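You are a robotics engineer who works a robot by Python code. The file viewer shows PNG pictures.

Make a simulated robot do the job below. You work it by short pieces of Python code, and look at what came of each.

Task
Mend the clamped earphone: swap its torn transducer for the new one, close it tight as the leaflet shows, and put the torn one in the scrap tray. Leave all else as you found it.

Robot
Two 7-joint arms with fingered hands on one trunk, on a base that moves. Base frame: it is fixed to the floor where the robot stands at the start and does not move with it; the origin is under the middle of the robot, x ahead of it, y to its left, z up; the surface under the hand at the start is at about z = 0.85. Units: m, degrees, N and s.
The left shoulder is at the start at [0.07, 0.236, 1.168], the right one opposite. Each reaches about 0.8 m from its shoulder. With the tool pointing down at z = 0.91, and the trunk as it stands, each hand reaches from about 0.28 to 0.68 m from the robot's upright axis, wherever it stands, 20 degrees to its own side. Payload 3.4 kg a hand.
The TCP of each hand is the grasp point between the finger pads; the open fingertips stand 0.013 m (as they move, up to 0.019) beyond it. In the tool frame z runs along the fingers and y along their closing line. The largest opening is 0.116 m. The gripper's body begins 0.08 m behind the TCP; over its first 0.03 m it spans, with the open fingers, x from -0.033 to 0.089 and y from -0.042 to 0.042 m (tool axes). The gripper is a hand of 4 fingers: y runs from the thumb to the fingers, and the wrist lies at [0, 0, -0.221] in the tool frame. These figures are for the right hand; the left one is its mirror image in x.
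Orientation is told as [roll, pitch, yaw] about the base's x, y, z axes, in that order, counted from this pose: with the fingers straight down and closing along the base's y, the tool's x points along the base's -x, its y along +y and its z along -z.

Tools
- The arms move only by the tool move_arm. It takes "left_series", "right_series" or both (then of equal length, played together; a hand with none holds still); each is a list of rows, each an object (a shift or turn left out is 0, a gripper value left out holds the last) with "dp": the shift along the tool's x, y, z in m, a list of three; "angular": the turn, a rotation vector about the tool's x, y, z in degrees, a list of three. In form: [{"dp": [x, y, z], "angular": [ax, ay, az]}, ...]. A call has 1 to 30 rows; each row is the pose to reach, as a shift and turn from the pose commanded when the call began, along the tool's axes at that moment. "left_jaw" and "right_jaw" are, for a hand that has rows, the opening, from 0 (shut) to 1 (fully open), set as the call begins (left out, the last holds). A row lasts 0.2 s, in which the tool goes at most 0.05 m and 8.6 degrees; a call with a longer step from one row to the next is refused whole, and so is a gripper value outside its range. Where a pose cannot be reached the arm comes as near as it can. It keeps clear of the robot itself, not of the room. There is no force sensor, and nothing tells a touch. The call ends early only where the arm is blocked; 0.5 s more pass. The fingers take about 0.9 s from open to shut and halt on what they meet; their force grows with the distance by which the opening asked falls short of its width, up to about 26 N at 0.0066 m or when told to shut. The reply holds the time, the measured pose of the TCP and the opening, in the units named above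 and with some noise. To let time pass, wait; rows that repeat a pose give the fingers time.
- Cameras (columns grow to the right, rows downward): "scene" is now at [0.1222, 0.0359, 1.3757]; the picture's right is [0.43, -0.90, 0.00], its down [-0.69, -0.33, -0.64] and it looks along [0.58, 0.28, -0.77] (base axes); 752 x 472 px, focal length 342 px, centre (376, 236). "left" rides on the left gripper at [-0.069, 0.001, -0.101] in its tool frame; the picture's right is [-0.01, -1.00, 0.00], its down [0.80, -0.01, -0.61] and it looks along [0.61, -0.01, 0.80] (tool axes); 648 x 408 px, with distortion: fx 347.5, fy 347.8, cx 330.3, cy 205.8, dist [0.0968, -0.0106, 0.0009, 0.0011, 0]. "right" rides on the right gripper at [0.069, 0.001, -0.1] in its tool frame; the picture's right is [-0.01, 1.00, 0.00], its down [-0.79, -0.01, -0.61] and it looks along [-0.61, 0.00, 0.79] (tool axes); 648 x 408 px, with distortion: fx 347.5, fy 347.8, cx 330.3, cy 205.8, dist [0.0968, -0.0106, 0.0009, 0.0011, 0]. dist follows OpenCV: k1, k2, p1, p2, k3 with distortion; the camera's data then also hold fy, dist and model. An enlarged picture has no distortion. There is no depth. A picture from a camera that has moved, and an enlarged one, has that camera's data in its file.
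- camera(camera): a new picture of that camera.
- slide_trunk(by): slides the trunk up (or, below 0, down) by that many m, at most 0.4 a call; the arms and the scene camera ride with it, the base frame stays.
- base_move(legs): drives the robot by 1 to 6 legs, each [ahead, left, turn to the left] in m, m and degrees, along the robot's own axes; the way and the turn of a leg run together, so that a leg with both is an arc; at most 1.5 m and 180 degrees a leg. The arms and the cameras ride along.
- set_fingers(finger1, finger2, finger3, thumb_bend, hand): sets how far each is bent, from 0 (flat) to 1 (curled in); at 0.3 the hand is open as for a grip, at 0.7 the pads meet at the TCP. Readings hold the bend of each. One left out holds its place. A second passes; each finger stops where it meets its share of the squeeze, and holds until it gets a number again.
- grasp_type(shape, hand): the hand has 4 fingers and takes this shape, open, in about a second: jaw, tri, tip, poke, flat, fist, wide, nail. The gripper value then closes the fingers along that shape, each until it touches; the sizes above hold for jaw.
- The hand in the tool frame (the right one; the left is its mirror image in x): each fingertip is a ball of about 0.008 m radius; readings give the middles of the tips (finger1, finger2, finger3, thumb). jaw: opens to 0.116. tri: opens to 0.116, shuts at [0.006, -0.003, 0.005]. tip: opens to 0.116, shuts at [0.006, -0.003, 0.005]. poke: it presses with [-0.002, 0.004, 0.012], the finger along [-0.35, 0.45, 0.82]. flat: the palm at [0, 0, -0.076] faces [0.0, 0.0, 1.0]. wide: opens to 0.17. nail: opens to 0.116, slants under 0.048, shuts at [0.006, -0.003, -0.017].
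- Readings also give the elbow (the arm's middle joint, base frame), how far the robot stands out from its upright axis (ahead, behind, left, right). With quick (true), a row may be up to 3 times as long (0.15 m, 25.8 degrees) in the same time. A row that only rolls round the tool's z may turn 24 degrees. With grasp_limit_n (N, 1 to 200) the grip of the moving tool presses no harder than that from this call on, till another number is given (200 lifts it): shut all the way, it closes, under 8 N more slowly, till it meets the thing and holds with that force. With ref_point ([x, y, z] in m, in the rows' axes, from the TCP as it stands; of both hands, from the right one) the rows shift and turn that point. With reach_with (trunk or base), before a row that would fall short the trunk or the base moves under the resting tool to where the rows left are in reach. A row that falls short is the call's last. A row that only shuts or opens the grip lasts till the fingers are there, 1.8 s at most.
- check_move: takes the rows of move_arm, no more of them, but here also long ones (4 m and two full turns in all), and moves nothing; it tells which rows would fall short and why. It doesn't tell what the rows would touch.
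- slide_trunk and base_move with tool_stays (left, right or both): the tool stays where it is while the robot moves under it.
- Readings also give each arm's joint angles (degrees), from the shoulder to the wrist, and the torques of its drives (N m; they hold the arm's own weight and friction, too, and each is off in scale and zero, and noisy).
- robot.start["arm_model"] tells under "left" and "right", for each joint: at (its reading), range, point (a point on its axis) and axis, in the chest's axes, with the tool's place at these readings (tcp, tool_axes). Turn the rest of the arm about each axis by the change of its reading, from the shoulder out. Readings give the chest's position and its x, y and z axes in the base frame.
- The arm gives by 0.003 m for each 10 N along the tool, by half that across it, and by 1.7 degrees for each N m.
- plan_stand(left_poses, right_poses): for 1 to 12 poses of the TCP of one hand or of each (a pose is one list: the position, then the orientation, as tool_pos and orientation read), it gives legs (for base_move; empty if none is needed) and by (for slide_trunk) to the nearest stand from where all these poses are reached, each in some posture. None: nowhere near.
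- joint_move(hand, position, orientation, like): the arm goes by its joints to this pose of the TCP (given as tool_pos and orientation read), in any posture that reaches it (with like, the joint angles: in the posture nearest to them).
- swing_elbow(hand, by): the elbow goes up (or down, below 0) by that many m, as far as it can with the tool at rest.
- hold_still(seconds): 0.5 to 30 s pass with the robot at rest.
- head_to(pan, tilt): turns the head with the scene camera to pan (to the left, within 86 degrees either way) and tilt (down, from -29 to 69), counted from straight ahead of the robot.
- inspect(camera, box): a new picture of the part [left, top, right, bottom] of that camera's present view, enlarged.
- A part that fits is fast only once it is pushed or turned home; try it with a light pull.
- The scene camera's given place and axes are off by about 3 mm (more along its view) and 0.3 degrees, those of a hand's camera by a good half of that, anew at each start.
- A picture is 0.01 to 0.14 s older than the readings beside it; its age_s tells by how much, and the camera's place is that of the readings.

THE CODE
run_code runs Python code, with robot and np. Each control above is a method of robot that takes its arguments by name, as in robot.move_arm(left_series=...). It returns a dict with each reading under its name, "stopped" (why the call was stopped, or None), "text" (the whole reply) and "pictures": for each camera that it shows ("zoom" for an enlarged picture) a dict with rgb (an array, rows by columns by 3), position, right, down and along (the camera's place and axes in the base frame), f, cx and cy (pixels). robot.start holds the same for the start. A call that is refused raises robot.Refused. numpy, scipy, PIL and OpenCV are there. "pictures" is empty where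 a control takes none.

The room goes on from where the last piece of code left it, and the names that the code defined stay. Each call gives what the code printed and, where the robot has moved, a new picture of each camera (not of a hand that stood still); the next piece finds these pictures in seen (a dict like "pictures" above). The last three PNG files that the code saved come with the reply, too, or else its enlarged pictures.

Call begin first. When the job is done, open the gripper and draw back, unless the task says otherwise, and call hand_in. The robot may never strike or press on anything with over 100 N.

Request:
begin()

```text
The code runs in /workdir/runs/start0.
clock: 0.0
left_tool_pos: [0.3105, 0.478, 1.0271]
left_orientation: [-0.1, 0.1, 0.0]
left_opening: 0.1157
left_shape: jaw
left_bend: [0.3, 0.3, 0.3, 0.3]
left_fingertips: [[-0.019, 0.0666, 0.005], [0.0188, 0.0654, 0.0052], [0.0188, -0.0655, 0.0052], [-0.0189, -0.0659, 0.0052]]
left_joint angles: [-46.9, 71.8, 70.8, 118.0, 89.1, -115.4, 101.9]
left_joint torques: [3.27, 9.99, 6.19, 0.77, -0.06, 0.04, -0.07]
left_elbow: [0.0334, 0.5044, 1.12]
right_tool_pos: [0.4097, 0.0437, 1.1142]
right_orientation: [-0.1, 0.0, 0.0]
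right_opening: 0.116
right_shape: jaw
right_bend: [0.3, 0.3, 0.3, 0.3]
right_fingertips: [[0.0188, 0.066, 0.0051], [-0.0192, 0.0665, 0.0053], [-0.0196, -0.0663, 0.0054], [0.0196, -0.0654, 0.0049]]
right_joint angles: [95.4, 3.4, -65.4, 83.9, 93.0, -115.2, -7.6]
right_joint torques: [11.6, 0.49, 5.96, -0.08, 0.15, 0.03, -0.03]
right_elbow: [0.343, -0.2246, 1.2086]
trunk travel left (down, up): [-0.675, 0.265]
robot x, y, heading: [0.0002, 0.0007, -0.0]
stands out: [0.449, 0.263, 0.564, 0.299]
chest position: [0.0021, 0.003, 1.1679]
chest axes: [[1.0, 0.0, -0.002], [0.0, 1.0, -0.0018], [0.002, 0.0018, 1.0]]
head pan, tilt: [25.7, 50.0]
at 0 s; pictures: scene, right, left
```

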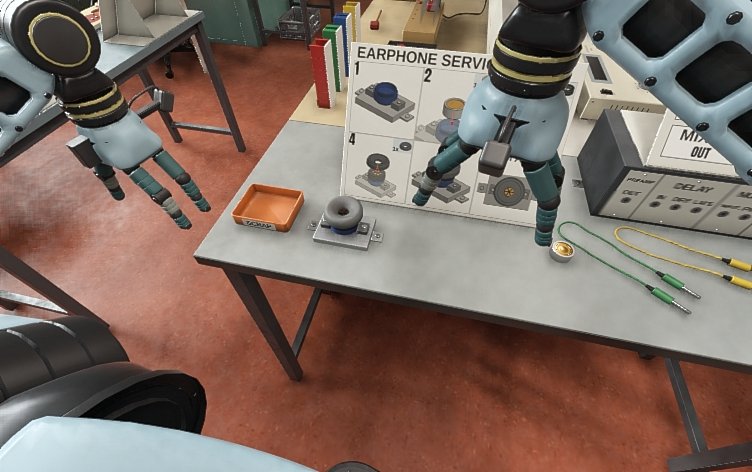

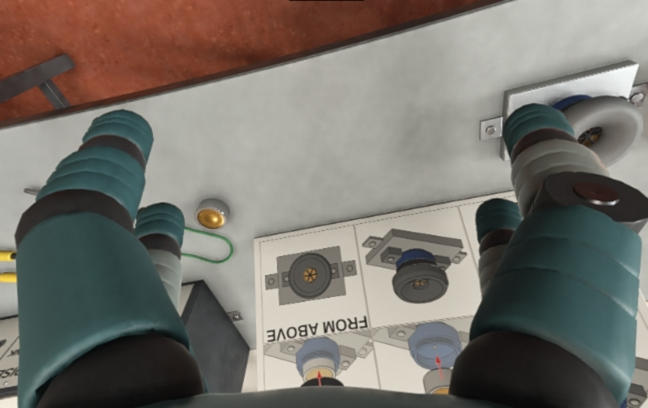

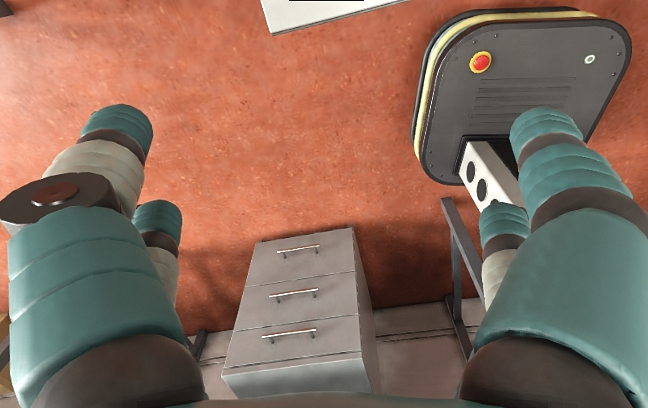

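```python
import numpy as np, cv2
from PIL import Image
print(robot.start.keys())
print({k:(v if k!='rgb' else None) for k,v in robot.start['pictures']['scene'].items()})
print({k:(v if k!='rgb' else None) for k,v in robot.start['pictures']['right'].items()})
r=robot.inspect(camera='scene',box=[335,30,585,230]); Image.fromarray(r['pictures']['zoom']['rgb']).save('a.png')
print({k:(v if k!='rgb' else v.shape) for k,v in r['pictures']['zoom'].items()})
r=robot.inspect(camera='scene',box=[290,180,400,260]); Image.fromarray(r['pictures']['zoom']['rgb']).save('b.png')
r=robot.inspect(camera='right',box=[240,180,490,408]); Image.fromarray(r['pictures']['zoom']['rgb'][::-1,::-1]).save('c.png')
print(robot.start['arm_model'])
```

```text
dict_keys(['stopped', 'text', 'clock', 'left_tool_pos', 'left_orientation', 'left_opening', 'left_shape', 'left_bend', 'left_fingertips', 'left_joint angles', 'left_joint torques', 'left_elbow', 'right_tool_pos', 'right_orientation', 'right_opening', 'right_shape', 'right_bend', 'right_fingertips', 'right_joint angles', 'right_joint torques', 'right_elbow', 'trunk travel left (down, up)', 'robot x, y, heading', 'stands out', 'chest position', 'chest axes', 'head pan, tilt', 'pictures', 'arm_model'])
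{'position': array([0.1222, 0.0359, 1.3757]), 'right': array([ 4.340e-01, -9.009e-01,  8.000e-04]), 'down': array([-0.6912, -0.3335, -0.6411]), 'along': array([ 0.5778,  0.2777, -0.7675]), 'f': 342.0, 'cx': 376.0, 'cy': 236.0, 'age_s': 0.051, 'rgb': None}
{'position': array([0.3405, 0.045 , 1.2152]), 'right': array([ 0.0101,  1.    , -0.002 ]), 'down': array([ 0.7951, -0.0067,  0.6064]), 'along': array([ 0.6064, -0.0078, -0.7952]), 'f': 347.5, 'cx': 330.3, 'cy': 205.8, 'fy': 347.8, 'dist': array([ 0.0968, -0.0106,  0.0009,  0.0011,  0.    ]), 'model': 'radial', 'age_s': 0.053, 'rgb': None}
{'position': array([0.1222, 0.0359, 1.3757]), 'right': array([ 4.340e-01, -9.009e-01,  8.000e-04]), 'down': array([-0.6912, -0.3335, -0.6411]), 'along': array([ 0.5778,  0.2777, -0.7675]), 'f': 807.0, 'cx': 177.8, 'cy': 486.2, 'age_s': 0.051, 'rgb': (472, 752, 3)}
{'left': {'at': [-46.88, 71.85, 70.76, 118.0, 89.15, -115.37, 101.87], 'range': [[-66.0, 170.0], [-23.0, 147.0], [-147.0, 147.0], [2.0, 144.0], [-164.0, 164.0], [-115.0, 115.0], [-172.0, 172.0]], 'point': [[0.0676, 0.167, 0.0005], [0.0676, 0.2339, 0.0007], [0.049, 0.3119, -0.0167], [0.0307, 0.5024, -0.0465], [0.1226, 0.5122, -0.005], [0.3048, 0.4736, 0.0839], [0.305, 0.4737, 0.0289]], 'axis': [[0.0, -1.0, -0.0018], [0.685, 0.0013, -0.7285], [0.227, -0.9506, 0.2117], [0.4187, -0.101, -0.9025], [-0.8829, 0.1872, -0.4306], [-0.2062, -0.9785, -0.0026], [-0.0029, -0.0021, 1.0]], 'slides': [False, False, False, False, False, False, False], 'tcp': [0.3054, 0.474, -0.1375], 'tool_axes': [[-1.0, 0.0005, -0.0029], [0.0005, 1.0, 0.0021], [0.0029, 0.0021, -1.0]]}, 'right': {'at': [95.35, 3.39, -65.4, 83.95, 93.01, -115.22, -7.61], 'range': [[-66.0, 170.0], [-23.0, 147.0], [-147.0, 147.0], [2.0, 144.0], [-164.0, 164.0], [-115.0, 115.0], [-172.0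, 172.0]], 'point': [[0.0676, -0.1713, -0.0001], [0.0676, -0.2382, -0.0002], [0.1491, -0.2431, 0.0076], [0.3398, -0.2284, 0.0379], [0.3796, -0.1459, 0.081], [0.404, 0.0389, 0.1695], [0.4042, 0.0391, 0.1145]], 'axis': [[0.0, -1.0, -0.0018], [0.0954, 0.0018, -0.9954], [0.9937, -0.0593, 0.0951], [-0.1112, -0.4172, 0.902], [0.1185, 0.8956, 0.4288], [0.9912, -0.1324, 0.0028], [0.0031, 0.0026, -1.0]], 'slides': [False, False, False, False, False, False, False], 'tcp': [0.4047, 0.0395, -0.052], 'tool_axes': [[-1.0, -0.0001, -0.0031], [-0.0001, 1.0, 0.0026], [0.0031, 0.0026, -1.0]]}}
at 0 s; pictures: a.png, b.png, c.png
```

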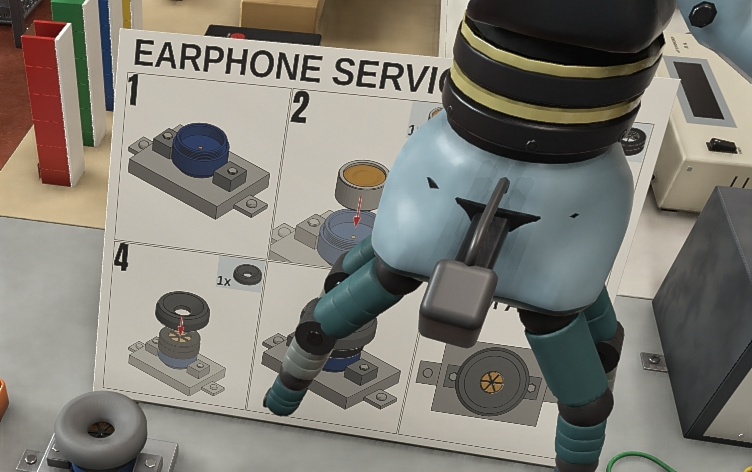

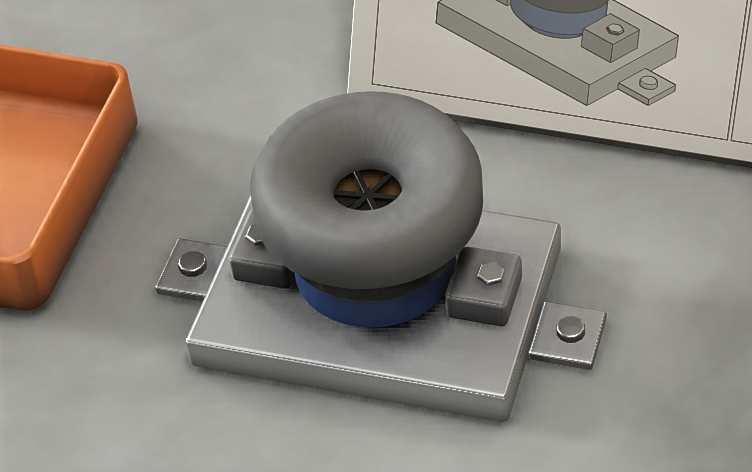

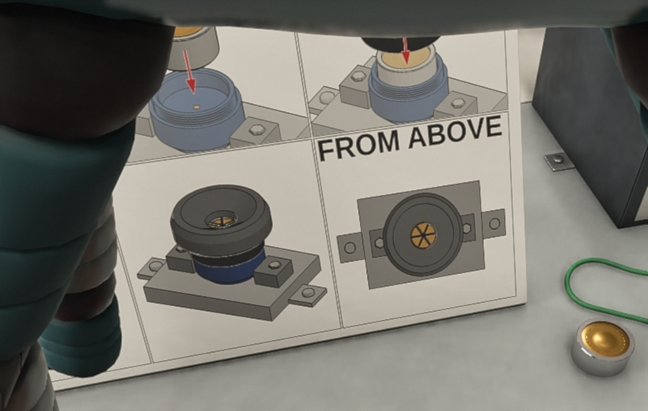

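```python
from scipy.spatial.transform import Rotation as Rot
R0=np.diag([-1.,1,-1])
def Rof(o): return Rot.from_euler('xyz',o,degrees=True).as_matrix()@R0
def oof(R): return Rot.from_matrix(R@R0.T).as_euler('xyz',degrees=True)
last=robot.start
cmd={h:[np.array(last[h+'_tool_pos']),Rof(last[h+'_orientation'])] for h in('left','right')}
def upd(r):
    global last
    last=r
    if r.get('stopped'): print('STOPPED',r['stopped'])
    return r
def show(h='right',r=None):
    r=r or last
    print(h,r[h+'_tool_pos'],r[h+'_orientation'],'open',r[h+'_opening'],'q',r[h+'_joint angles'],'t',r['clock'])
def rows_to(h,p,R,step=0.03,astep=7,minrows=1,frm=None):
    p0,Ra=frm or cmd[h]
    d=Ra.T@(np.array(p)-p0); rv=Rot.from_matrix(Ra.T@R).as_rotvec(degrees=True)
    n=max(minrows,int(np.ceil(np.linalg.norm(d)/step)),int(np.ceil(np.linalg.norm(rv)/astep)))
    return [{'dp':(d*i/n).tolist(),'angular':(rv*i/n).tolist()} for i in range(1,n+1)]
def go(h,p=None,R=None,jaw=None,step=0.03,astep=7,minrows=1,**kw):
    p=cmd[h][0] if p is None else np.array(p,float); R=cmd[h][1] if R is None else R
    rows=rows_to(h,p,R,step,astep,minrows)
    if len(rows)>30:
        p0,Ra=cmd[h]; f=29/len(rows)
        go(h,p0+(p-p0)*f,Ra@Rot.from_rotvec(Rot.from_matrix(Ra.T@R).as_rotvec()*f).as_matrix(),jaw,step,astep,**kw)
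        return go(h,p,R,None,step,astep,**kw)
    a={h+'_series':rows}
    if jaw is not None: a[h+'_jaw']=jaw
    r=upd(robot.move_arm(**a,**kw))
    cmd[h]=[p,R]
    e=np.linalg.norm(np.array(r[h+'_tool_pos'])-p)
    if r['stopped'] or e>0.004: print('ERR',e,r['text'][:600])
    return r
def sync(h):
    cmd[h]=[np.array(last[h+'_tool_pos']),Rof(last[h+'_orientation'])]
def ray(c,u,v):
    if c.get('dist') is not None:
        K=np.array([[c['f'],0,c['cx']],[0,c['fy'],c['cy']],[0,0,1]])
        x,y=cv2.undistortPoints(np.array([[[u,v]]],float),K,np.array(c['dist']))[0,0]
    else: x,y=(u-c['cx'])/c['f'],(v-c['cy'])/c['f']
    d=c['along']+x*c['right']+y*c['down']
    return np.array(c['position']),d/np.linalg.norm(d)
def atz(c,u,v,z):
    o,d=ray(c,u,v); return o+d*(z-o[2])/d[2]
def proj(c,P):
    P=np.atleast_2d(P)-c['position']; q=np.stack([P@c['right'],P@c['down'],P@c['along']],1)
    if c.get('dist') is not None:
        K=np.array([[c['f'],0,c['cx']],[0,c['fy'],c['cy']],[0,0,1]])
        return cv2.projectPoints(q,np.zeros(3),np.zeros(3),K,np.array(c['dist']))[0][:,0]
    return np.stack([c['cx']+c['f']*q[:,0]/q[:,2],c['cy']+c['f']*q[:,1]/q[:,2]],1)
def tri(obs):
    A=np.zeros((3,3));b=np.zeros(3)
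    rs=[ray(*o) for o in obs]
    for o,d in rs:
        M=np.eye(3)-np.outer(d,d);A+=M;b+=M@o
    P=np.linalg.solve(A,b)
    return P,[np.linalg.norm(np.cross(P-o,d)) for o,d in rs]
def zoom(cam,box,name=None,flip=False):
    z=robot.inspect(camera=cam,box=[int(b) for b in box])['pictures']['zoom']
    if name: Image.fromarray(z['rgb'][::-1,::-1] if flip else z['rgb']).save(name)
    return z
S0=robot.start['pictures']['scene']; H0=robot.start['pictures']['right']
print('new',tri([(S0,563,248),(H0,211,217)]))
print('earphone', tri([(S0,343,212),(H0,591,137)]))
for uv in [(195,256),(290,121),(752,368),(341,197),(540,229),(233,212),(288,222),(304,192),(254,184),(592,213)]: print(uv,atz(S0,*uv,0.85))
r=go('right',[0.36,-0.2,1.13]); show()
z=zoom('scene',[335,30,595,235],'a.png')
```

```text
new (array([ 0.60335456, -0.10114119,  0.89318716]), [np.float64(0.0018789712194933106), np.float64(0.0018789712194933973)])
earphone (array([0.49796523, 0.28487348, 0.90872961]), [np.float64(0.0019077558584377314), np.float64(0.0019077558584377132)])
(195, 256) [0.32303078 0.5156328  0.85      ]
(290, 121) [0.78973023 0.62278174 0.85      ]
(752, 368) [ 0.53079365 -0.40033277  0.85      ]
(341, 197) [0.58562502 0.34469168 0.85      ]
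(540, 229) [ 0.68002084 -0.06692914  0.85      ]
(233, 212) [0.44571476 0.52883713 0.85      ]
(288, 222) [0.47274766 0.4068247  0.85      ]
(304, 192) [0.56363471 0.42739669 0.85      ]
(254, 184) [0.53635213 0.54550145 0.85      ]
(592, 213) [ 0.77463336 -0.1593538   0.85      ]
right [0.3583, -0.202, 1.1285] [-0.1, 0.0, 0.0] open 0.116 q [113.4, 58.0, -79.9, 119.4, 116.7, -109.1, -22.9] t 3.1
at 3 s; pictures: scene, right, a.png
```

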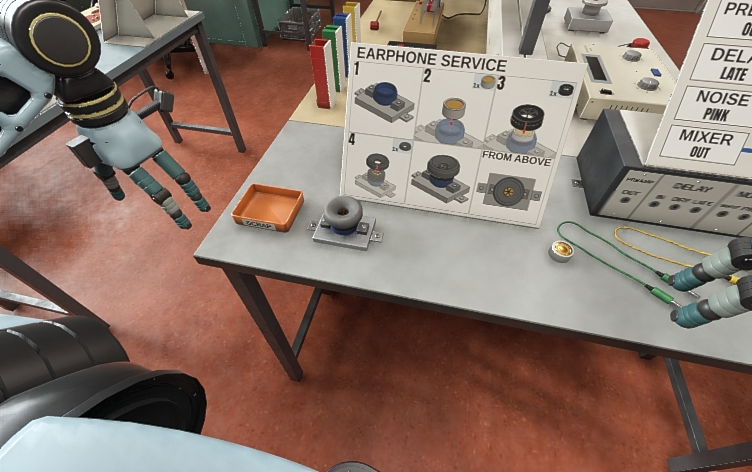

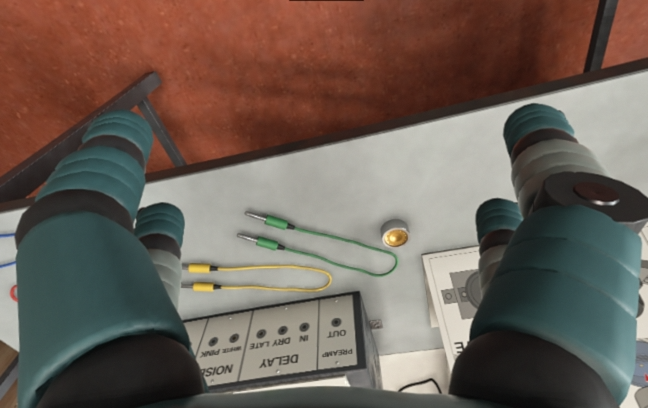

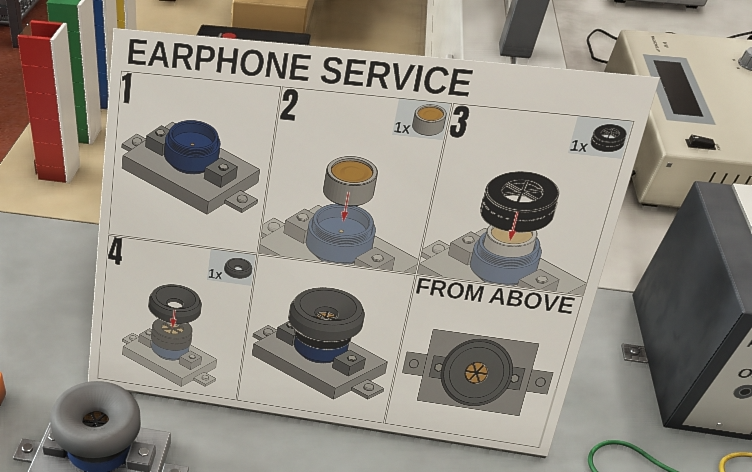

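```python
z=zoom('scene',[410,60,580,160],'a.png')
z=zoom('scene',[340,128,490,215],'b.png')
z=zoom('scene',[340,55,470,140],'c.png')
```

```text
at 3 s; pictures: a.png, b.png, c.png
```

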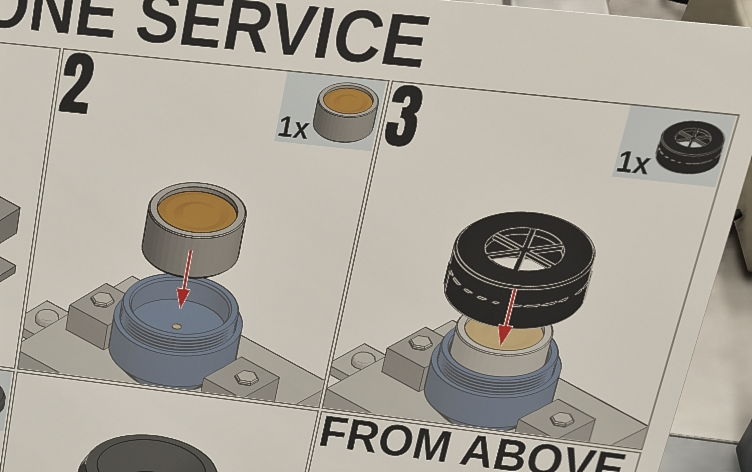

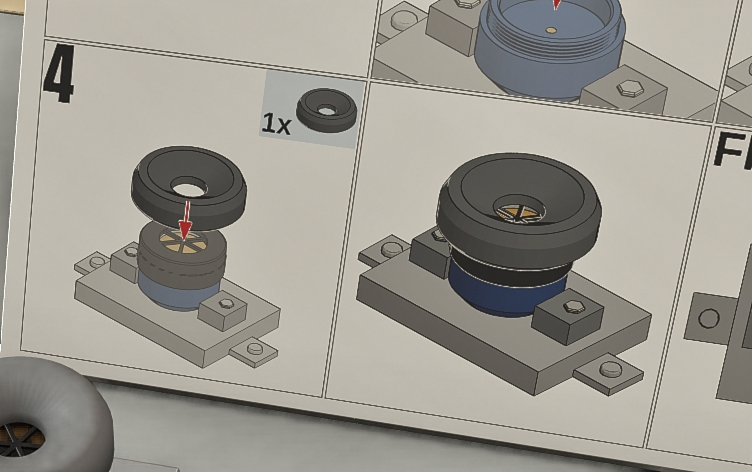

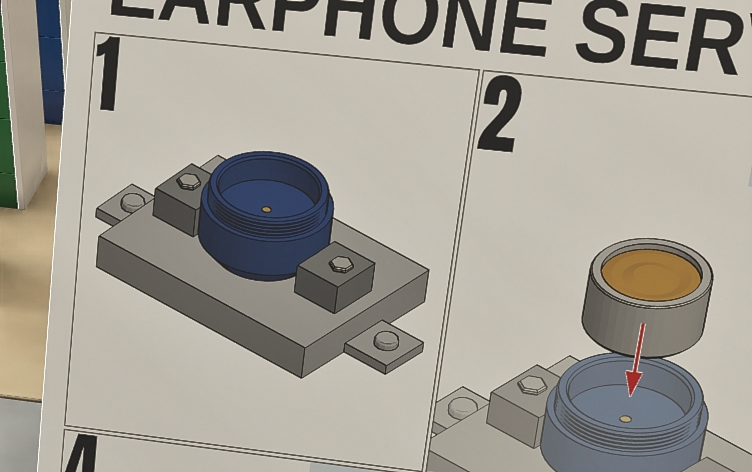

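```python
S1=seen['scene'];H1=seen['right']
print('tab bolt',tri([(S0,377.3,235.5),(H0,491,130)]))
print('leaflet BR',tri([(S1,540,229),(H0,254,239),(H1,422,255)]))
print('new',tri([(S1,563,248),(H0,211,217),(H1,396,238)]))
print('box tab',tri([(S1,578,183),(H0,236,316),(H1,376,324)]))
print('plug',tri([(S1,689,312),(H1,246,212)]))
print(robot.plan_stand(left_poses=[[0.5,0.285,0.91,0,0,y] for y in (0,90,180)]))
```

```text
tab bolt (array([0.51222785, 0.21906528, 0.85830062]), [np.float64(0.002370095743608716), np.float64(0.0023700957436086755)])
leaflet BR (array([ 0.67180667, -0.06609174,  0.85566913]), [np.float64(0.0016457101308129305), np.float64(0.00044348745067890013), np.float64(0.0016993857370440337)])
new (array([ 0.62423666, -0.11082307,  0.86911832]), [np.float64(0.00397565706205388), np.float64(0.0025649734170463913), np.float64(0.0015760800193589015)])
box tab (array([ 0.85505812, -0.12266854,  0.85071099]), [np.float64(0.004405611580503236), np.float64(0.0012710973471496485), np.float64(0.003155923376669772)])
plug (array([ 0.58491253, -0.31712887,  0.85967034]), [np.float64(0.002514644703896759), np.float64(0.002514644703896333)])
{'stopped': None, 'text': 'legs: []\nby: 0.0', 'legs': [], 'by': 0.0, 'pictures': {}}
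at 3 s; pictures: scene
```

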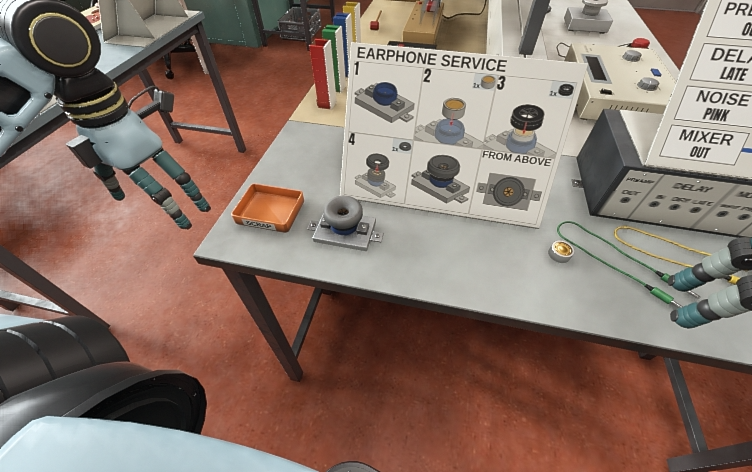

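```python
BL=atz(S1,341,197,0.85);BR=atz(S1,540,229,0.85);e=(BR-BL)/np.linalg.norm(BR-BL)
for uv,B in(((353,42),BL),((587,63),BR)):
    o,d=ray(S1,*uv);t=((B-o)@e)/(d@e);print(B,o+t*d)
def Ry(y): return Rof([0,0,y])
def yawto(h,y,y0,p=None,astep=15,**kw):
    # pure roll about the vertical, unwrapped from y0 to y
    p0,Ra=cmd[h]; n=max(1,int(np.ceil(abs(y-y0)/astep)))
    p=p0 if p is None else np.array(p,float)
    rows=[]
    for i in range(1,n+1):
        a=(y-y0)*i/n
        rows.append({'dp':(Ra.T@(p-p0)*i/n).tolist(),'angular':[0,0,-a]})
    r=upd(robot.move_arm(**{h+'_series':rows},**kw))
    cmd[h]=[p,Ra@Rot.from_rotvec([0,0,-(y-y0)],degrees=True).as_matrix()]
    return r
r=go('left',[0.36,0.40,1.03],Ry(0)); show('left')
r=yawto('left',-167,0); show('left')
r=go('left',[0.45,0.275,1.0],Ry(-167)); show('left'); print(r['text'])
```

```text
[0.58603422 0.34430346 0.85      ] [0.73419952 0.37813333 1.11365716]
[ 0.68014089 -0.06785719  0.85      ] [ 0.84118136 -0.03108759  1.10973235]
left [0.3591, 0.3965, 1.031] [-0.1, 0.1, 0.0] open 0.1157 q [-46.1, 87.1, 63.1, 119.9, 97.0, -105.7, 118.5] t 5.3
left [0.3584, 0.3979, 1.0311] [0.2, -0.2, -167.1] open 0.1157 q [-36.2, 86.5, 53.8, 119.8, 96.6, -106.5, -48.8] t 8.4
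left [0.4495, 0.2723, 1.002] [0.0, -0.2, -166.9] open 0.1157 q [-50.7, 121.5, 52.6, 109.0, 107.7, -81.6, -34.3] t 10.2
clock: 10.2
left_tool_pos: [0.4495, 0.2723, 1.002]
left_orientation: [0.0, -0.2, -166.9]
left_opening: 0.1157
left_shape: jaw
left_bend: [0.3, 0.3, 0.3, 0.3]
left_fingertips: [[-0.019, 0.0666, 0.005], [0.0188, 0.0654, 0.0052], [0.0188, -0.0655, 0.0052], [-0.0189, -0.0659, 0.0052]]
left_joint angles: [-50.7, 121.5, 52.6, 109.0, 107.7, -81.6, -34.3]
left_joint torques: [8.38, 4.57, 6.9, -0.72, -0.08, 0.05, -0.05]
left_elbow: [0.2089, 0.4547, 1.2586]
right_tool_pos: [0.3567, -0.2025, 1.1284]
right_orientation: [-0.1, 0.0, 0.0]
right_opening: 0.116
right_shape: jaw
right_bend: [0.3, 0.3, 0.3, 0.3]
right_fingertips: [[0.0188, 0.066, 0.0051], [-0.0192, 0.0665, 0.0053], [-0.0196, -0.0663, 0.0054], [0.0196, -0.0654, 0.0049]]
right_joint angles: [113.4, 58.2, -79.9, 120.0, 116.8, -108.9, -22.7]
right_joint torques: [8.01, -1.54, 5.36, -2.19, 0.08, 0.05, -0.07]
right_elbow: [0.2195, -0.4557, 1.2412]
left joints allow a turn about the tool's z of: [140.0, -220.0]
trunk travel left (down, up): [-0.675, 0.265]
robot x, y, heading: [0.0002, 0.0007, -0.0]
stands out: [0.5, 0.263, 0.533, 0.519]
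chest position: [0.0021, 0.0009, 1.1702]
chest axes: [[1.0, 0.0, -0.0022], [0.0, 1.0, -0.0003], [0.0022, 0.0003, 1.0]]
head pan, tilt: [25.7, 50.0]
at 10 s; pictures: scene, left
```

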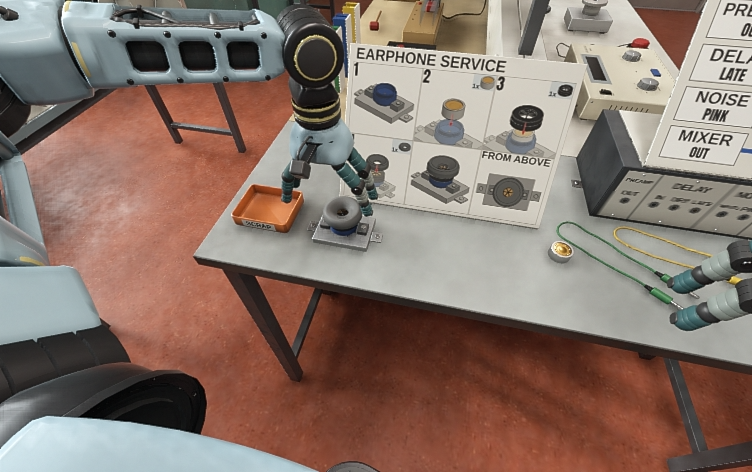

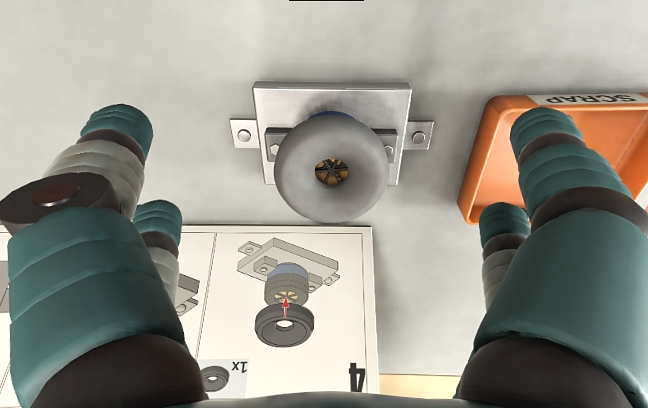

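```python
def zat(cam,P,w,name=None,flip=False):
    c=robot.camera(camera=cam)['pictures'][cam]
    u,v=proj(c,P)[0]; H,W=c['rgb'].shape[:2]; h=w*H/W
    l=min(max(u-w/2,0),W-w);t=min(max(v-h/2,0),H-h)
    return zoom(cam,[l,t,l+w,t+h],name,flip)
E=np.array([0.498,0.285,0.89])
A1=zat('left',E,260,'a.png')
r=go('left',[0.40,0.262,0.93]); show('left')
A2=zat('left',E,260,'b.png')
AS=zat('scene',E,120,'c.png')
```

```text
left [0.3993, 0.2594, 0.9309] [0.0, 0.1, -166.9] open 0.1157 q [-50.6, 117.6, 43.0, 122.9, 98.8, -71.7, -25.1] t 11.3
at 11 s; pictures: scene, left, a.png, b.png, c.png
```

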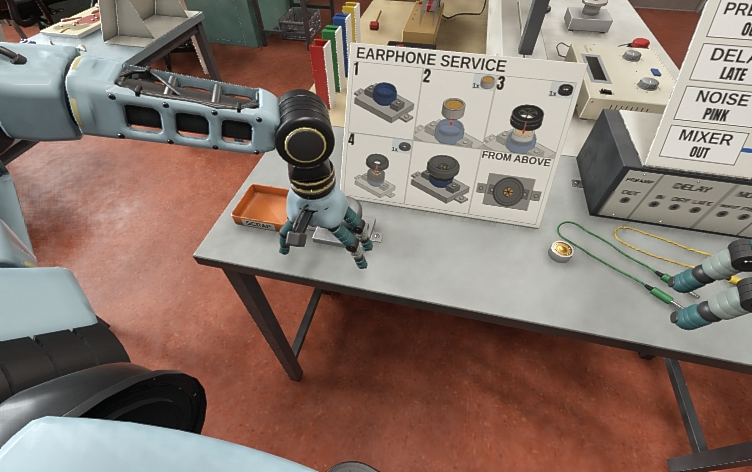

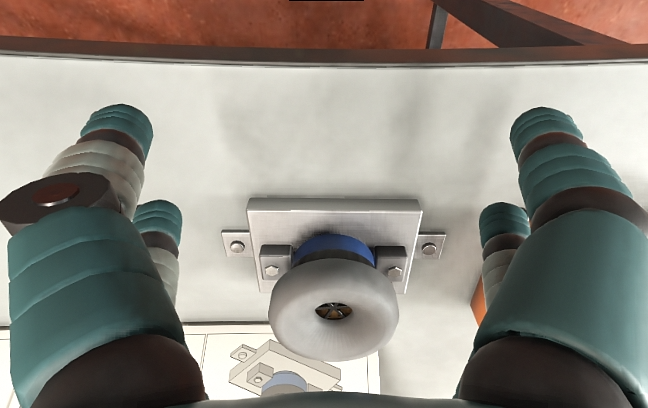

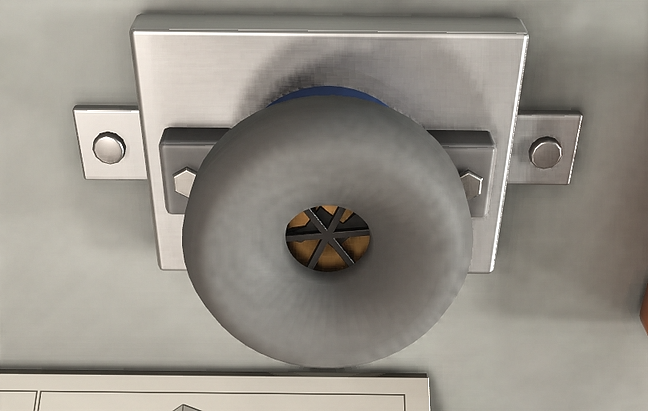

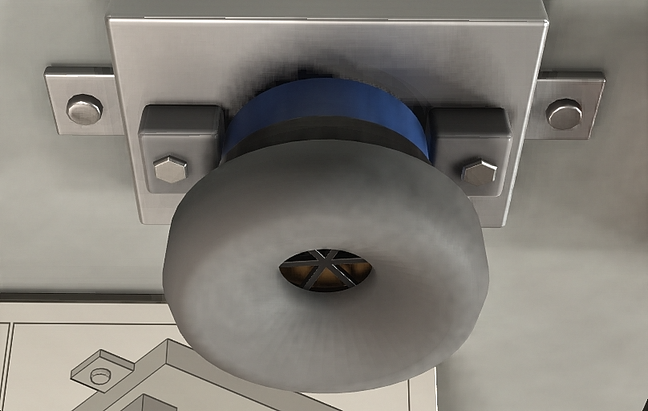

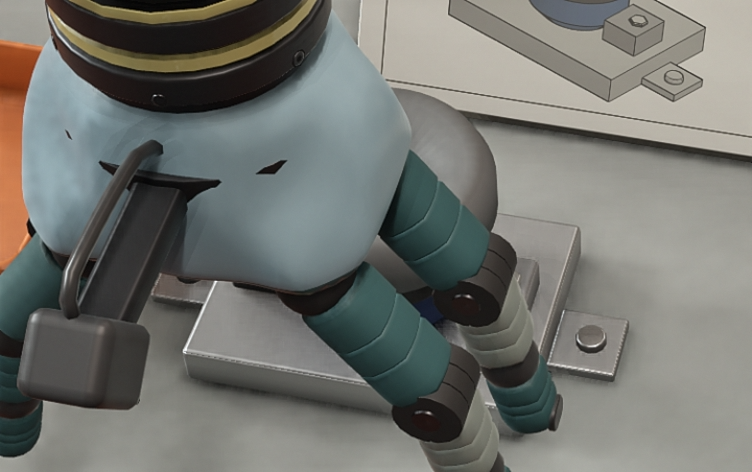

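```python
for n,a,b in [('grille',(328,236),(325,262)),('tabL',(108,149),(83,113)),('tabR',(546,155),(564,117)),('hexL',(187,183),(170,171)),('hexR',(469,186),(480,173)),('plateFL',(133,31),(108,18)),('plateFR',(528,35),(548,22)),('plateBL',(160,270),(139,224)),('plateBR',(493,272),(507,227)),('leafBL',(428,375),(436,307))]:
    P,e=tri([(A1,*a),(A2,*b)]);print(n,P.round(4),np.round(e,4))
for i in range(5):
    r=robot.hold_still(seconds=0.5); c=robot.camera(camera='left')['pictures']['left']
    print(r['left_tool_pos'],r['left_orientation'],c['position'],c['along'],r['robot x, y, heading'],r['chest position'])
```

```text
grille [0.4991 0.2857 0.9043] [0.0005 0.0005]
tabL [0.513  0.2208 0.8568] [0.0002 0.0002]
tabR [0.4842 0.3507 0.8559] [0.0006 0.0006]
hexL [0.5074 0.2467 0.8773] [0.0002 0.0002]
hexR [0.4897 0.3248 0.877 ] [0.0006 0.0006]
plateFL [0.4729 0.2251 0.863 ] [0.0003 0.0003]
plateFR [0.4489 0.3295 0.8631] [0.0005 0.0005]
plateBL [0.5494 0.2416 0.8625] [0.0005 0.0005]
plateBR [0.5238 0.3473 0.8637] [0.0001 0.0001]
leafBL [0.5749 0.3423 0.8583] [0.0002 0.0002]
[0.3991, 0.2594, 0.9307] [0.0, 0.1, -167.0] [0.3331 0.2432 1.0302] [ 0.5903  0.1436 -0.7944] [0.0002, 0.0007, -0.0] [0.0028, -0.0005, 1.1692]
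[0.3992, 0.2594, 0.9308] [0.0, 0.1, -167.0] [0.3332 0.2432 1.0303] [ 0.5903  0.1435 -0.7943] [0.0002, 0.0007, -0.0] [0.0028, -0.0005, 1.1692]
[0.3992, 0.2594, 0.9308] [0.0, 0.1, -167.0] [0.3332 0.2432 1.0303] [ 0.5902  0.1435 -0.7944] [0.0002, 0.0007, -0.0] [0.0028, -0.0005, 1.1692]
[0.3992, 0.2594, 0.9308] [0.0, 0.1, -167.0] [0.3332 0.2432 1.0303] [ 0.5903  0.1435 -0.7943] [0.0002, 0.0007, -0.0] [0.0028, -0.0005, 1.1692]
[0.3992, 0.2594, 0.9308] [0.0, 0.1, -167.0] [0.3332 0.2432 1.0303] [ 0.5902  0.1435 -0.7944] [0.0002, 0.0007, -0.0] [0.0028, -0.0005, 1.1692]
at 14 s; pictures: scene
```

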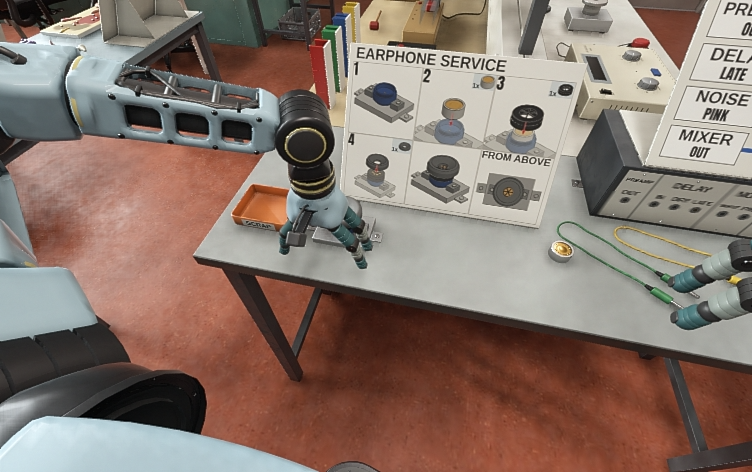

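```python
sync('left'); r=go('left',[0.40,0.26,1.02],Ry(-167))
r=upd(robot.base_move(legs=[[0.06,0.085,12.8]])); print(r['text'])
sync('left');sync('right')
r=upd(robot.head_to(pan=5,tilt=52))
```

```text
clock: 17.2
left_tool_pos: [0.3809, 0.432, 1.0194]
left_orientation: [-0.1, -0.1, -154.1]
left_opening: 0.1157
left_shape: jaw
left_bend: [0.3, 0.3, 0.3, 0.3]
left_fingertips: [[-0.019, 0.0666, 0.005], [0.0188, 0.0654, 0.0052], [0.0188, -0.0655, 0.0052], [-0.0189, -0.0659, 0.0052]]
left_joint angles: [-39.9, 116.8, 47.8, 121.1, 109.6, -83.4, -28.1]
left_joint torques: [7.33, 6.22, 6.31, -0.91, -0.03, -0.05, -0.05]
left_elbow: [0.119, 0.5871, 1.2625]
right_tool_pos: [0.4437, -0.0292, 1.1292]
right_orientation: [-0.2, 0.1, 12.8]
right_opening: 0.116
right_shape: jaw
right_bend: [0.3, 0.3, 0.3, 0.3]
right_fingertips: [[0.0188, 0.066, 0.0051], [-0.0192, 0.0665, 0.0053], [-0.0196, -0.0663, 0.0054], [0.0196, -0.0654, 0.0049]]
right_joint angles: [113.4, 58.1, -79.8, 119.7, 116.9, -109.0, -22.7]
right_joint torques: [7.95, -2.09, 5.53, -1.88, 0.17, 0.01, 0.01]
right_elbow: [0.3667, -0.3049, 1.2422]
trunk travel left (down, up): [-0.676, 0.264]
robot x, y, heading: [0.0491, 0.0873, 12.9]
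stands out: [0.449, 0.263, 0.546, 0.519]
chest position: [0.0526, 0.0913, 1.1684]
chest axes: [[0.9751, 0.2218, -0.0024], [-0.2218, 0.9751, -0.0004], [0.0023, 0.0009, 1.0]]
head pan, tilt: [25.7, 50.0]
at 18 s; pictures: scene, right, left
```

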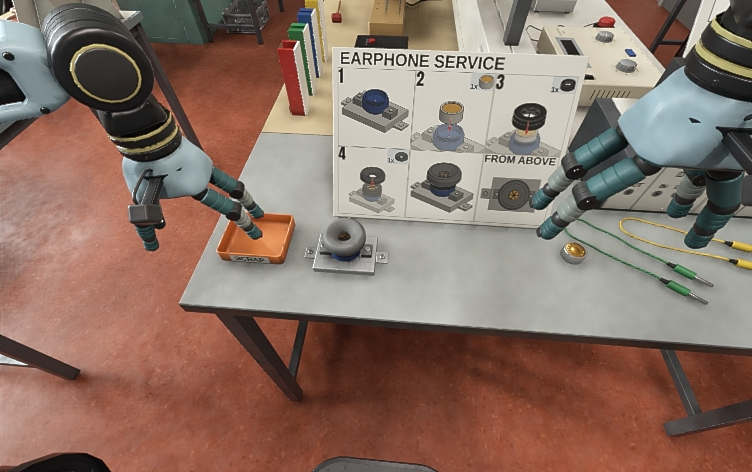

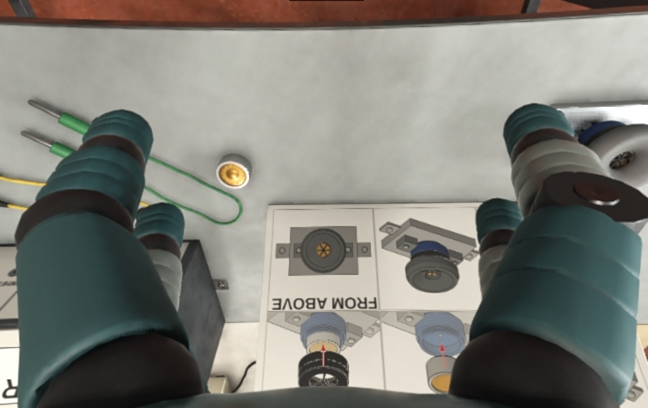

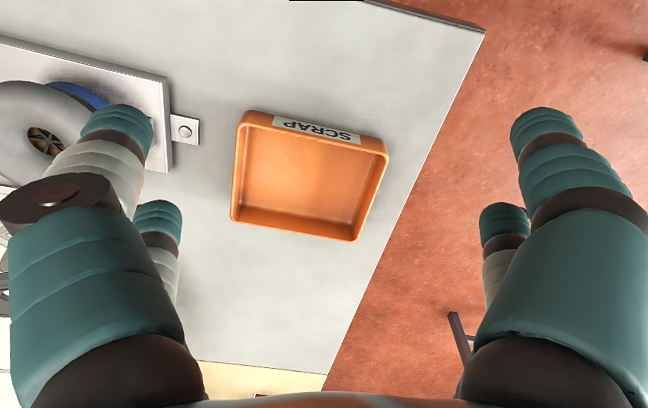

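```python
TL=seen['left']; TS=seen['scene']
def pose(h): return np.array(last[h+'_tool_pos']),Rof(last[h+'_orientation'])
def goto(h,p=None,R=None,fine=1,tol=0.0004,**kw):
    sync(h); p=cmd[h][0] if p is None else np.array(p,float); R=cmd[h][1] if R is None else R
    r=go(h,p,R,**kw)
    for i in range(fine):
        if r['stopped']: break
        pm,Rm=pose(h)
        if np.linalg.norm(pm-p)<tol and Rot.from_matrix(Rm.T@R).magnitude()<np.radians(0.25): break
        if np.linalg.norm(pm-p)>0.008: print('far off');break
        sync(h); r=go(h,p,R)
    return r
def spin(h,dy,dz=0,astep=15,**kw):
    # turn about the vertical by dy (CCW from above +), rising dz
    n=max(1,int(np.ceil(abs(dy)/astep)))
    rows=[{'dp':[0,0,-dz*i/n],'angular':[0,0,-dy*i/n]} for i in range(1,n+1)]
    r=upd(robot.move_arm(**{h+'_series':rows},**kw)); sync(h); return r
V=[]
goto('left',[0.46,0.29,1.0],Ry(-167),fine=0)
goto('left',[0.4986,0.2858,0.99],Ry(-167)); show('left')
V.append((zat('left',E,300,'a.png'),pose('left')))
spin('left',-90); goto('left',[0.4986,0.2858,0.99],Ry(-257)); show('left')
V.append((zat('left',E,300,'b.png'),pose('left')))
spin('left',180); goto('left',[0.4986,0.2858,0.99],Ry(-77)); show('left')
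V.append((zat('left',E,300,'c.png'),pose('left')))
print(last['text'])
```

```text
ERR 0.02989464835049913 clock: 21.5
left_tool_pos: [0.4698, 0.2902, 0.9967]
left_orientation: [0.0, 0.2, -166.9]
left_opening: 0.1157
left_shape: jaw
left_bend: [0.3, 0.3, 0.3, 0.3]
left_fingertips: [[-0.019, 0.0666, 0.005], [0.0188, 0.0654, 0.0052], [0.0188, -0.0655, 0.0052], [-0.0189, -0.0659, 0.0052]]
left_joint angles: [-65.6, 146.8, 70.4, 102.7, 108.4, -80.2, -25.3]
left_joint torques: [10.24, -0.33, 6.92, -0.8, -0.09, 0.05, -0.03]
left_elbow: [0.2582, 0.5073, 1.2621]
left hand out of reach, approached as far as the arm can: row 1 (row 1: joint 1, 2 at its end (1 is at the shoulder); short by 0.008 m and 0.0 deg
far off
left [0.4698, 0.2902, 0.9967] [0.0, 0.2, -166.9] open 0.1157 q [-65.6, 146.8, 70.4, 102.7, 108.4, -80.2, -25.3] t 21.5
ERR 0.029934261307070845 clock: 23.8
left_tool_pos: [0.4696, 0.2903, 0.9959]
left_orientation: [0.0, 0.2, 103.1]
left_opening: 0.1157
left_shape: jaw
left_bend: [0.3, 0.3, 0.3, 0.3]
left_fingertips: [[-0.019, 0.0666, 0.005], [0.0188, 0.0654, 0.0052], [0.0188, -0.0655, 0.0052], [-0.0189, -0.0659, 0.0052]]
left_joint angles: [-66.6, 146.4, 71.6, 102.4, 108.0, -81.1, -115.4]
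left_joint torques: [10.22, 0.71, 6.57, -1.2, -0.09, 0.02, -0.08]
left_elbow: [0.256, 0.5141, 1.2563]
left hand out of reach, approached as far as the arm can: row 1 (row 1: joint 1, 2 at its end (1 is at the shoulder); short by 0.029 m and 0.0 degre
far off
left [0.4696, 0.2903, 0.9959] [0.0, 0.2, 103.1] open 0.1157 q [-66.6, 146.4, 71.6, 102.4, 108.0, -81.1, -115.4] t 23.8
ERR 0.02841020943252618 clock: 27.0
left_tool_pos: [0.4713, 0.2917, 0.9952]
left_orientation: [0.3, -0.2, -77.2]
left_opening: 0.1157
left_shape: jaw
left_bend: [0.3, 0.3, 0.3, 0.3]
left_fingertips: [[-0.019, 0.0666, 0.005], [0.0188, 0.0654, 0.0052], [0.0188, -0.0655, 0.0052], [-0.0189, -0.0659, 0.0052]]
left_joint angles: [-65.8, 146.8, 70.3, 102.5, 108.1, -79.9, 64.3]
left_joint torques: [10.39, -0.27, 6.5, -0.77, -0.11, 0.09, -0.08]
left_elbow: [0.2601, 0.5102, 1.2599]
left hand out of reach, approached as far as the arm can: row 1 (row 1: joint 1, 2 at its end (1 is at the shoulder); short by 0.028 m and 0.0 degr
far off
left [0.4713, 0.2917, 0.9952] [0.3, -0.2, -77.2] open 0.1157 q [-65.8, 146.8, 70.3, 102.5, 108.1, -79.9, 64.3] t 27.0
clock: 27.0
left_tool_pos: [0.4713, 0.2917, 0.9952]
left_orientation: [0.3, -0.2, -77.2]
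left_opening: 0.1157
left_shape: jaw
left_bend: [0.3, 0.3, 0.3, 0.3]
left_fingertips: [[-0.019, 0.0666, 0.005], [0.0188, 0.0654, 0.0052], [0.0188, -0.0655, 0.0052], [-0.0189, -0.0659, 0.0052]]
left_joint angles: [-65.8, 146.8, 70.3, 102.5, 108.1, -79.9, 64.3]
left_joint torques: [10.39, -0.27, 6.5, -0.77, -0.11, 0.09, -0.08]
left_elbow: [0.2601, 0.5102, 1.2599]
left hand out of reach, approached as far as the arm can: row 1 (row 1: joint 1, 2 at its end (1 is at the shoulder); short by 0.028 m and 0.0 degrees)
right_tool_pos: [0.443, -0.0291, 1.1293]
right_orientation: [-0.1, 0.1, 12.8]
right_opening: 0.116
right_shape: jaw
right_bend: [0.3, 0.3, 0.3, 0.3]
right_fingertips: [[0.0188, 0.066, 0.0051], [-0.0192, 0.0665, 0.0053], [-0.0196, -0.0663, 0.0054], [0.0196, -0.0654, 0.0049]]
right_joint angles: [113.4, 58.2, -79.8, 120.0, 116.9, -109.0, -22.6]
right_joint torques: [7.92, -1.8, 5.49, -2.03, 0.13, 0.03, -0.01]
right_elbow: [0.3704, -0.3062, 1.24]
left joints allow a turn about the tool's z of: [230.0, -100.0]
trunk travel left (down, up): [-0.676, 0.264]
robot x, y, heading: [0.0491, 0.0873, 12.9]
stands out: [0.532, 0.263, 0.432, 0.52]
chest position: [0.0528, 0.0877, 1.1695]
chest axes: [[0.9751, 0.2219, -0.0026], [-0.2219, 0.9751, 0.0004], [0.0027, 0.0002, 1.0]]
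head pan, tilt: [4.9, 51.9]
at 27 s; pictures: scene, left, a.png, b.png, c.png
```

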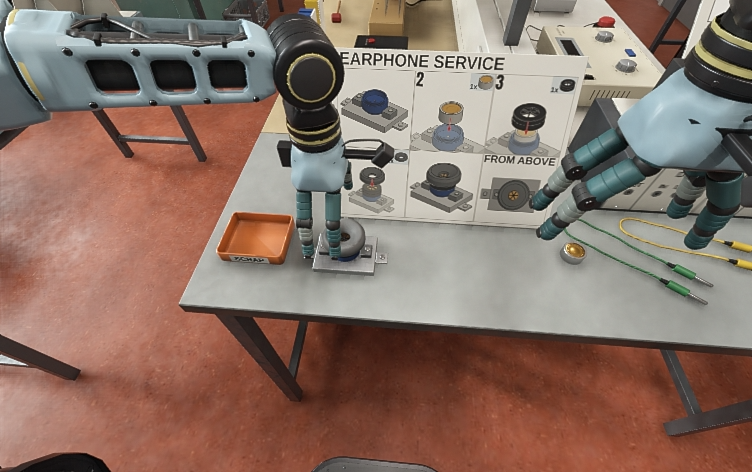

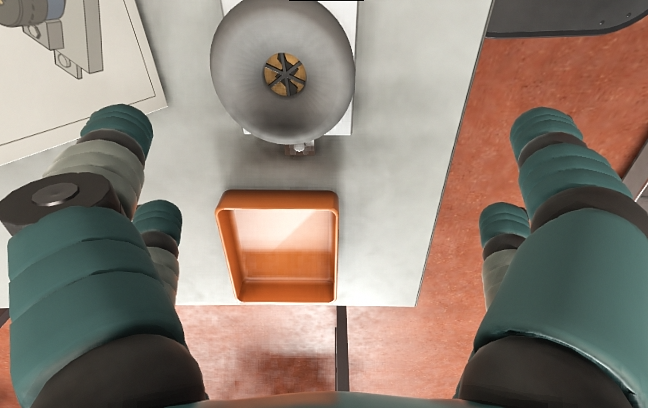

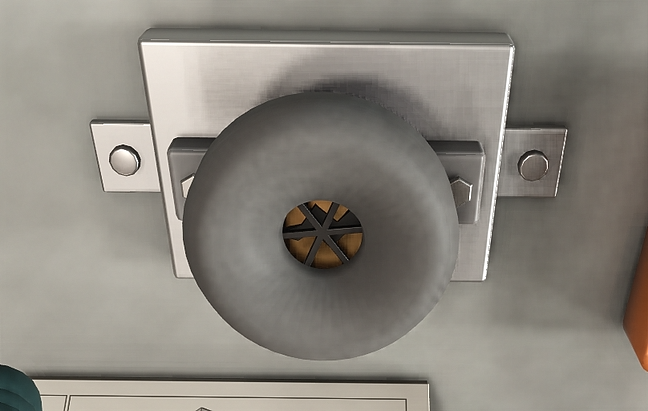

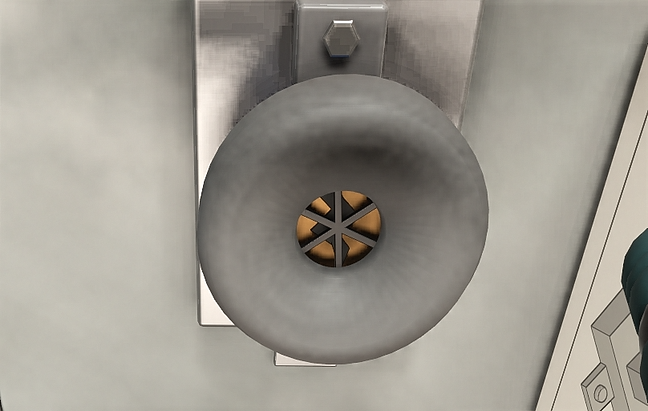

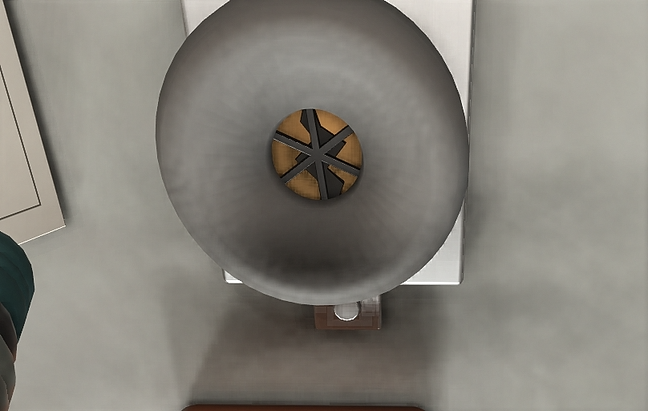

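```python
from scipy.optimize import least_squares
AM=robot.start['arm_model']
def fk(h,q):
    m=AM[h];R=np.eye(3);t=np.zeros(3);pts=[]
    for i in range(7):
        a=np.array(m['axis'][i]);a=a/np.linalg.norm(a);p=np.array(m['point'][i])
        pts.append(R@p+t)
        Ri=Rot.from_rotvec(a*np.radians(q[i]-m['at'][i])).as_matrix()
        t=t+R@(p-Ri@p);R=R@Ri
    return R@np.array(m['tcp'])+t,R@np.array(m['tool_axes']).T,pts
def chest(): return np.array(last['chest position']),np.array(last['chest axes']).T
def fkb(h,q,dz=0):
    c,C=chest();p,R,pts=fk(h,q);c=c+[0,0,dz];return C@p+c,C@R,[C@x+c for x in pts]
for h in('left','right'):
    p,R,pts=fkb(h,last[h+'_joint angles']);print(p,last[h+'_tool_pos'],oof(R),pts[3],last[h+'_elbow'])
def iks(h,p,R,n=40,dz=0):
    rg=np.array(AM[h]['range']);out=[];rs=np.random.RandomState(0)
    def f(q):
        pp,RR,_=fkb(h,q,dz)
        return np.r_[(pp-p)*1000,Rot.from_matrix(RR.T@R).as_rotvec(degrees=True)*3]
    for i in range(n):
        s=least_squares(f,rs.uniform(rg[:,0],rg[:,1]),bounds=(rg[:,0],rg[:,1]),max_nfev=60)
        if s.cost<0.5:
            out.append((np.minimum(s.x-rg[:,0],rg[:,1]-s.x)[:6].min(),s.x))
    out.sort(key=lambda x:-x[0]);return out
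for z in(0.9,1.0):
    print(z)
    for m,q in iks('left',np.array([0.4986,0.2858,z]),Ry(-167))[:14]: print(round(m),q.round(0),fkb('left',q)[2][3].round(2))
```

```text
[0.47037208 0.28721967 0.99729877] [0.4713, 0.2917, 0.9952] [ 5.81231001e-01 -5.44872910e-02 -7.71807558e+01] [0.25932368 0.50490016 1.2613422 ] [0.2601, 0.5102, 1.2599]
[ 0.44111411 -0.03372786  1.12949854] [0.443, -0.0291, 1.1293] [ 0.01529538  0.03782158 12.91211281] [ 0.36842344 -0.30809129  1.23990879] [0.3704, -0.3062, 1.24]
0.9
35 [  93.   30. -101.   94.  -88.   80.  153.] [0.29 0.5  1.18]
29 [ 85.  31. -92.  94.  85. -86. -27.] [0.28 0.5  1.15]
28 [ 106.   26. -119.   94.  -76.   68.  152.] [0.29 0.48 1.23]
27 [ 107.   26. -120.   94.  105.  -67.  -29.] [0.29 0.48 1.23]
21 [ 75.  30. -79.  94.  77. -94. -28.] [0.28 0.5  1.11]
21 [ 75.  30. -79.  94.  77. -94. -28.] [0.28 0.5  1.11]
19 [ 72.  30. -76.  94.  75. -96. -29.] [0.28 0.49 1.1 ]
16 [  67.   29.  -70.   94. -109.   99.  150.] [0.27 0.49 1.08]
15 [  66.   28.  -68.   94.   69. -100.  -30.] [0.27 0.49 1.08]
11 [  62.   27.  -63.   94.   65. -104.  -32.] [0.27 0.48 1.06]
11 [  61.   26.  -62.   94.   65. -104.  -32.] [0.27 0.48 1.06]
7 [  57.   24.  -57.   94.   60. -108.  -34.] [0.27 0.47 1.04]
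3 [  53.   21.  -51.   94. -126.  112.  144.] [0.26 0.46 1.03]
3 [  53.   21.  -51.   94.   54. -112.  -36.] [0.26 0.46 1.02]
1.0
17 [ 128.   21. -130.   94.  127.  -68.  -37.] [0.26 0.45 1.32]
15 [  89.   30.  -79.   94.   90. -100.  -27.] [0.29 0.5  1.17]
12 [  84.   30.  -74.   94.   86. -103.  -27.] [0.29 0.49 1.15]
11 [ 84.  29. -73.  94. -95. 104. 153.] [0.29 0.49 1.15]
11 [  83.   29.  -72.   94.   85. -104.  -27.] [0.29 0.49 1.15]
10 [  82.   29.  -72.   94.   84. -105.  -27.] [0.29 0.49 1.15]
7 [  78.   28.  -67.   94.   81. -108.  -27.] [0.29 0.49 1.13]
2 [  73.   25.  -60.   94.   75. -113.  -29.] [0.29 0.48 1.11]
1 [  72.   25.  -58.   94.   74. -114.  -29.] [0.29 0.48 1.1 ]
at 27 s; pictures: none, as the robot has not moved
```

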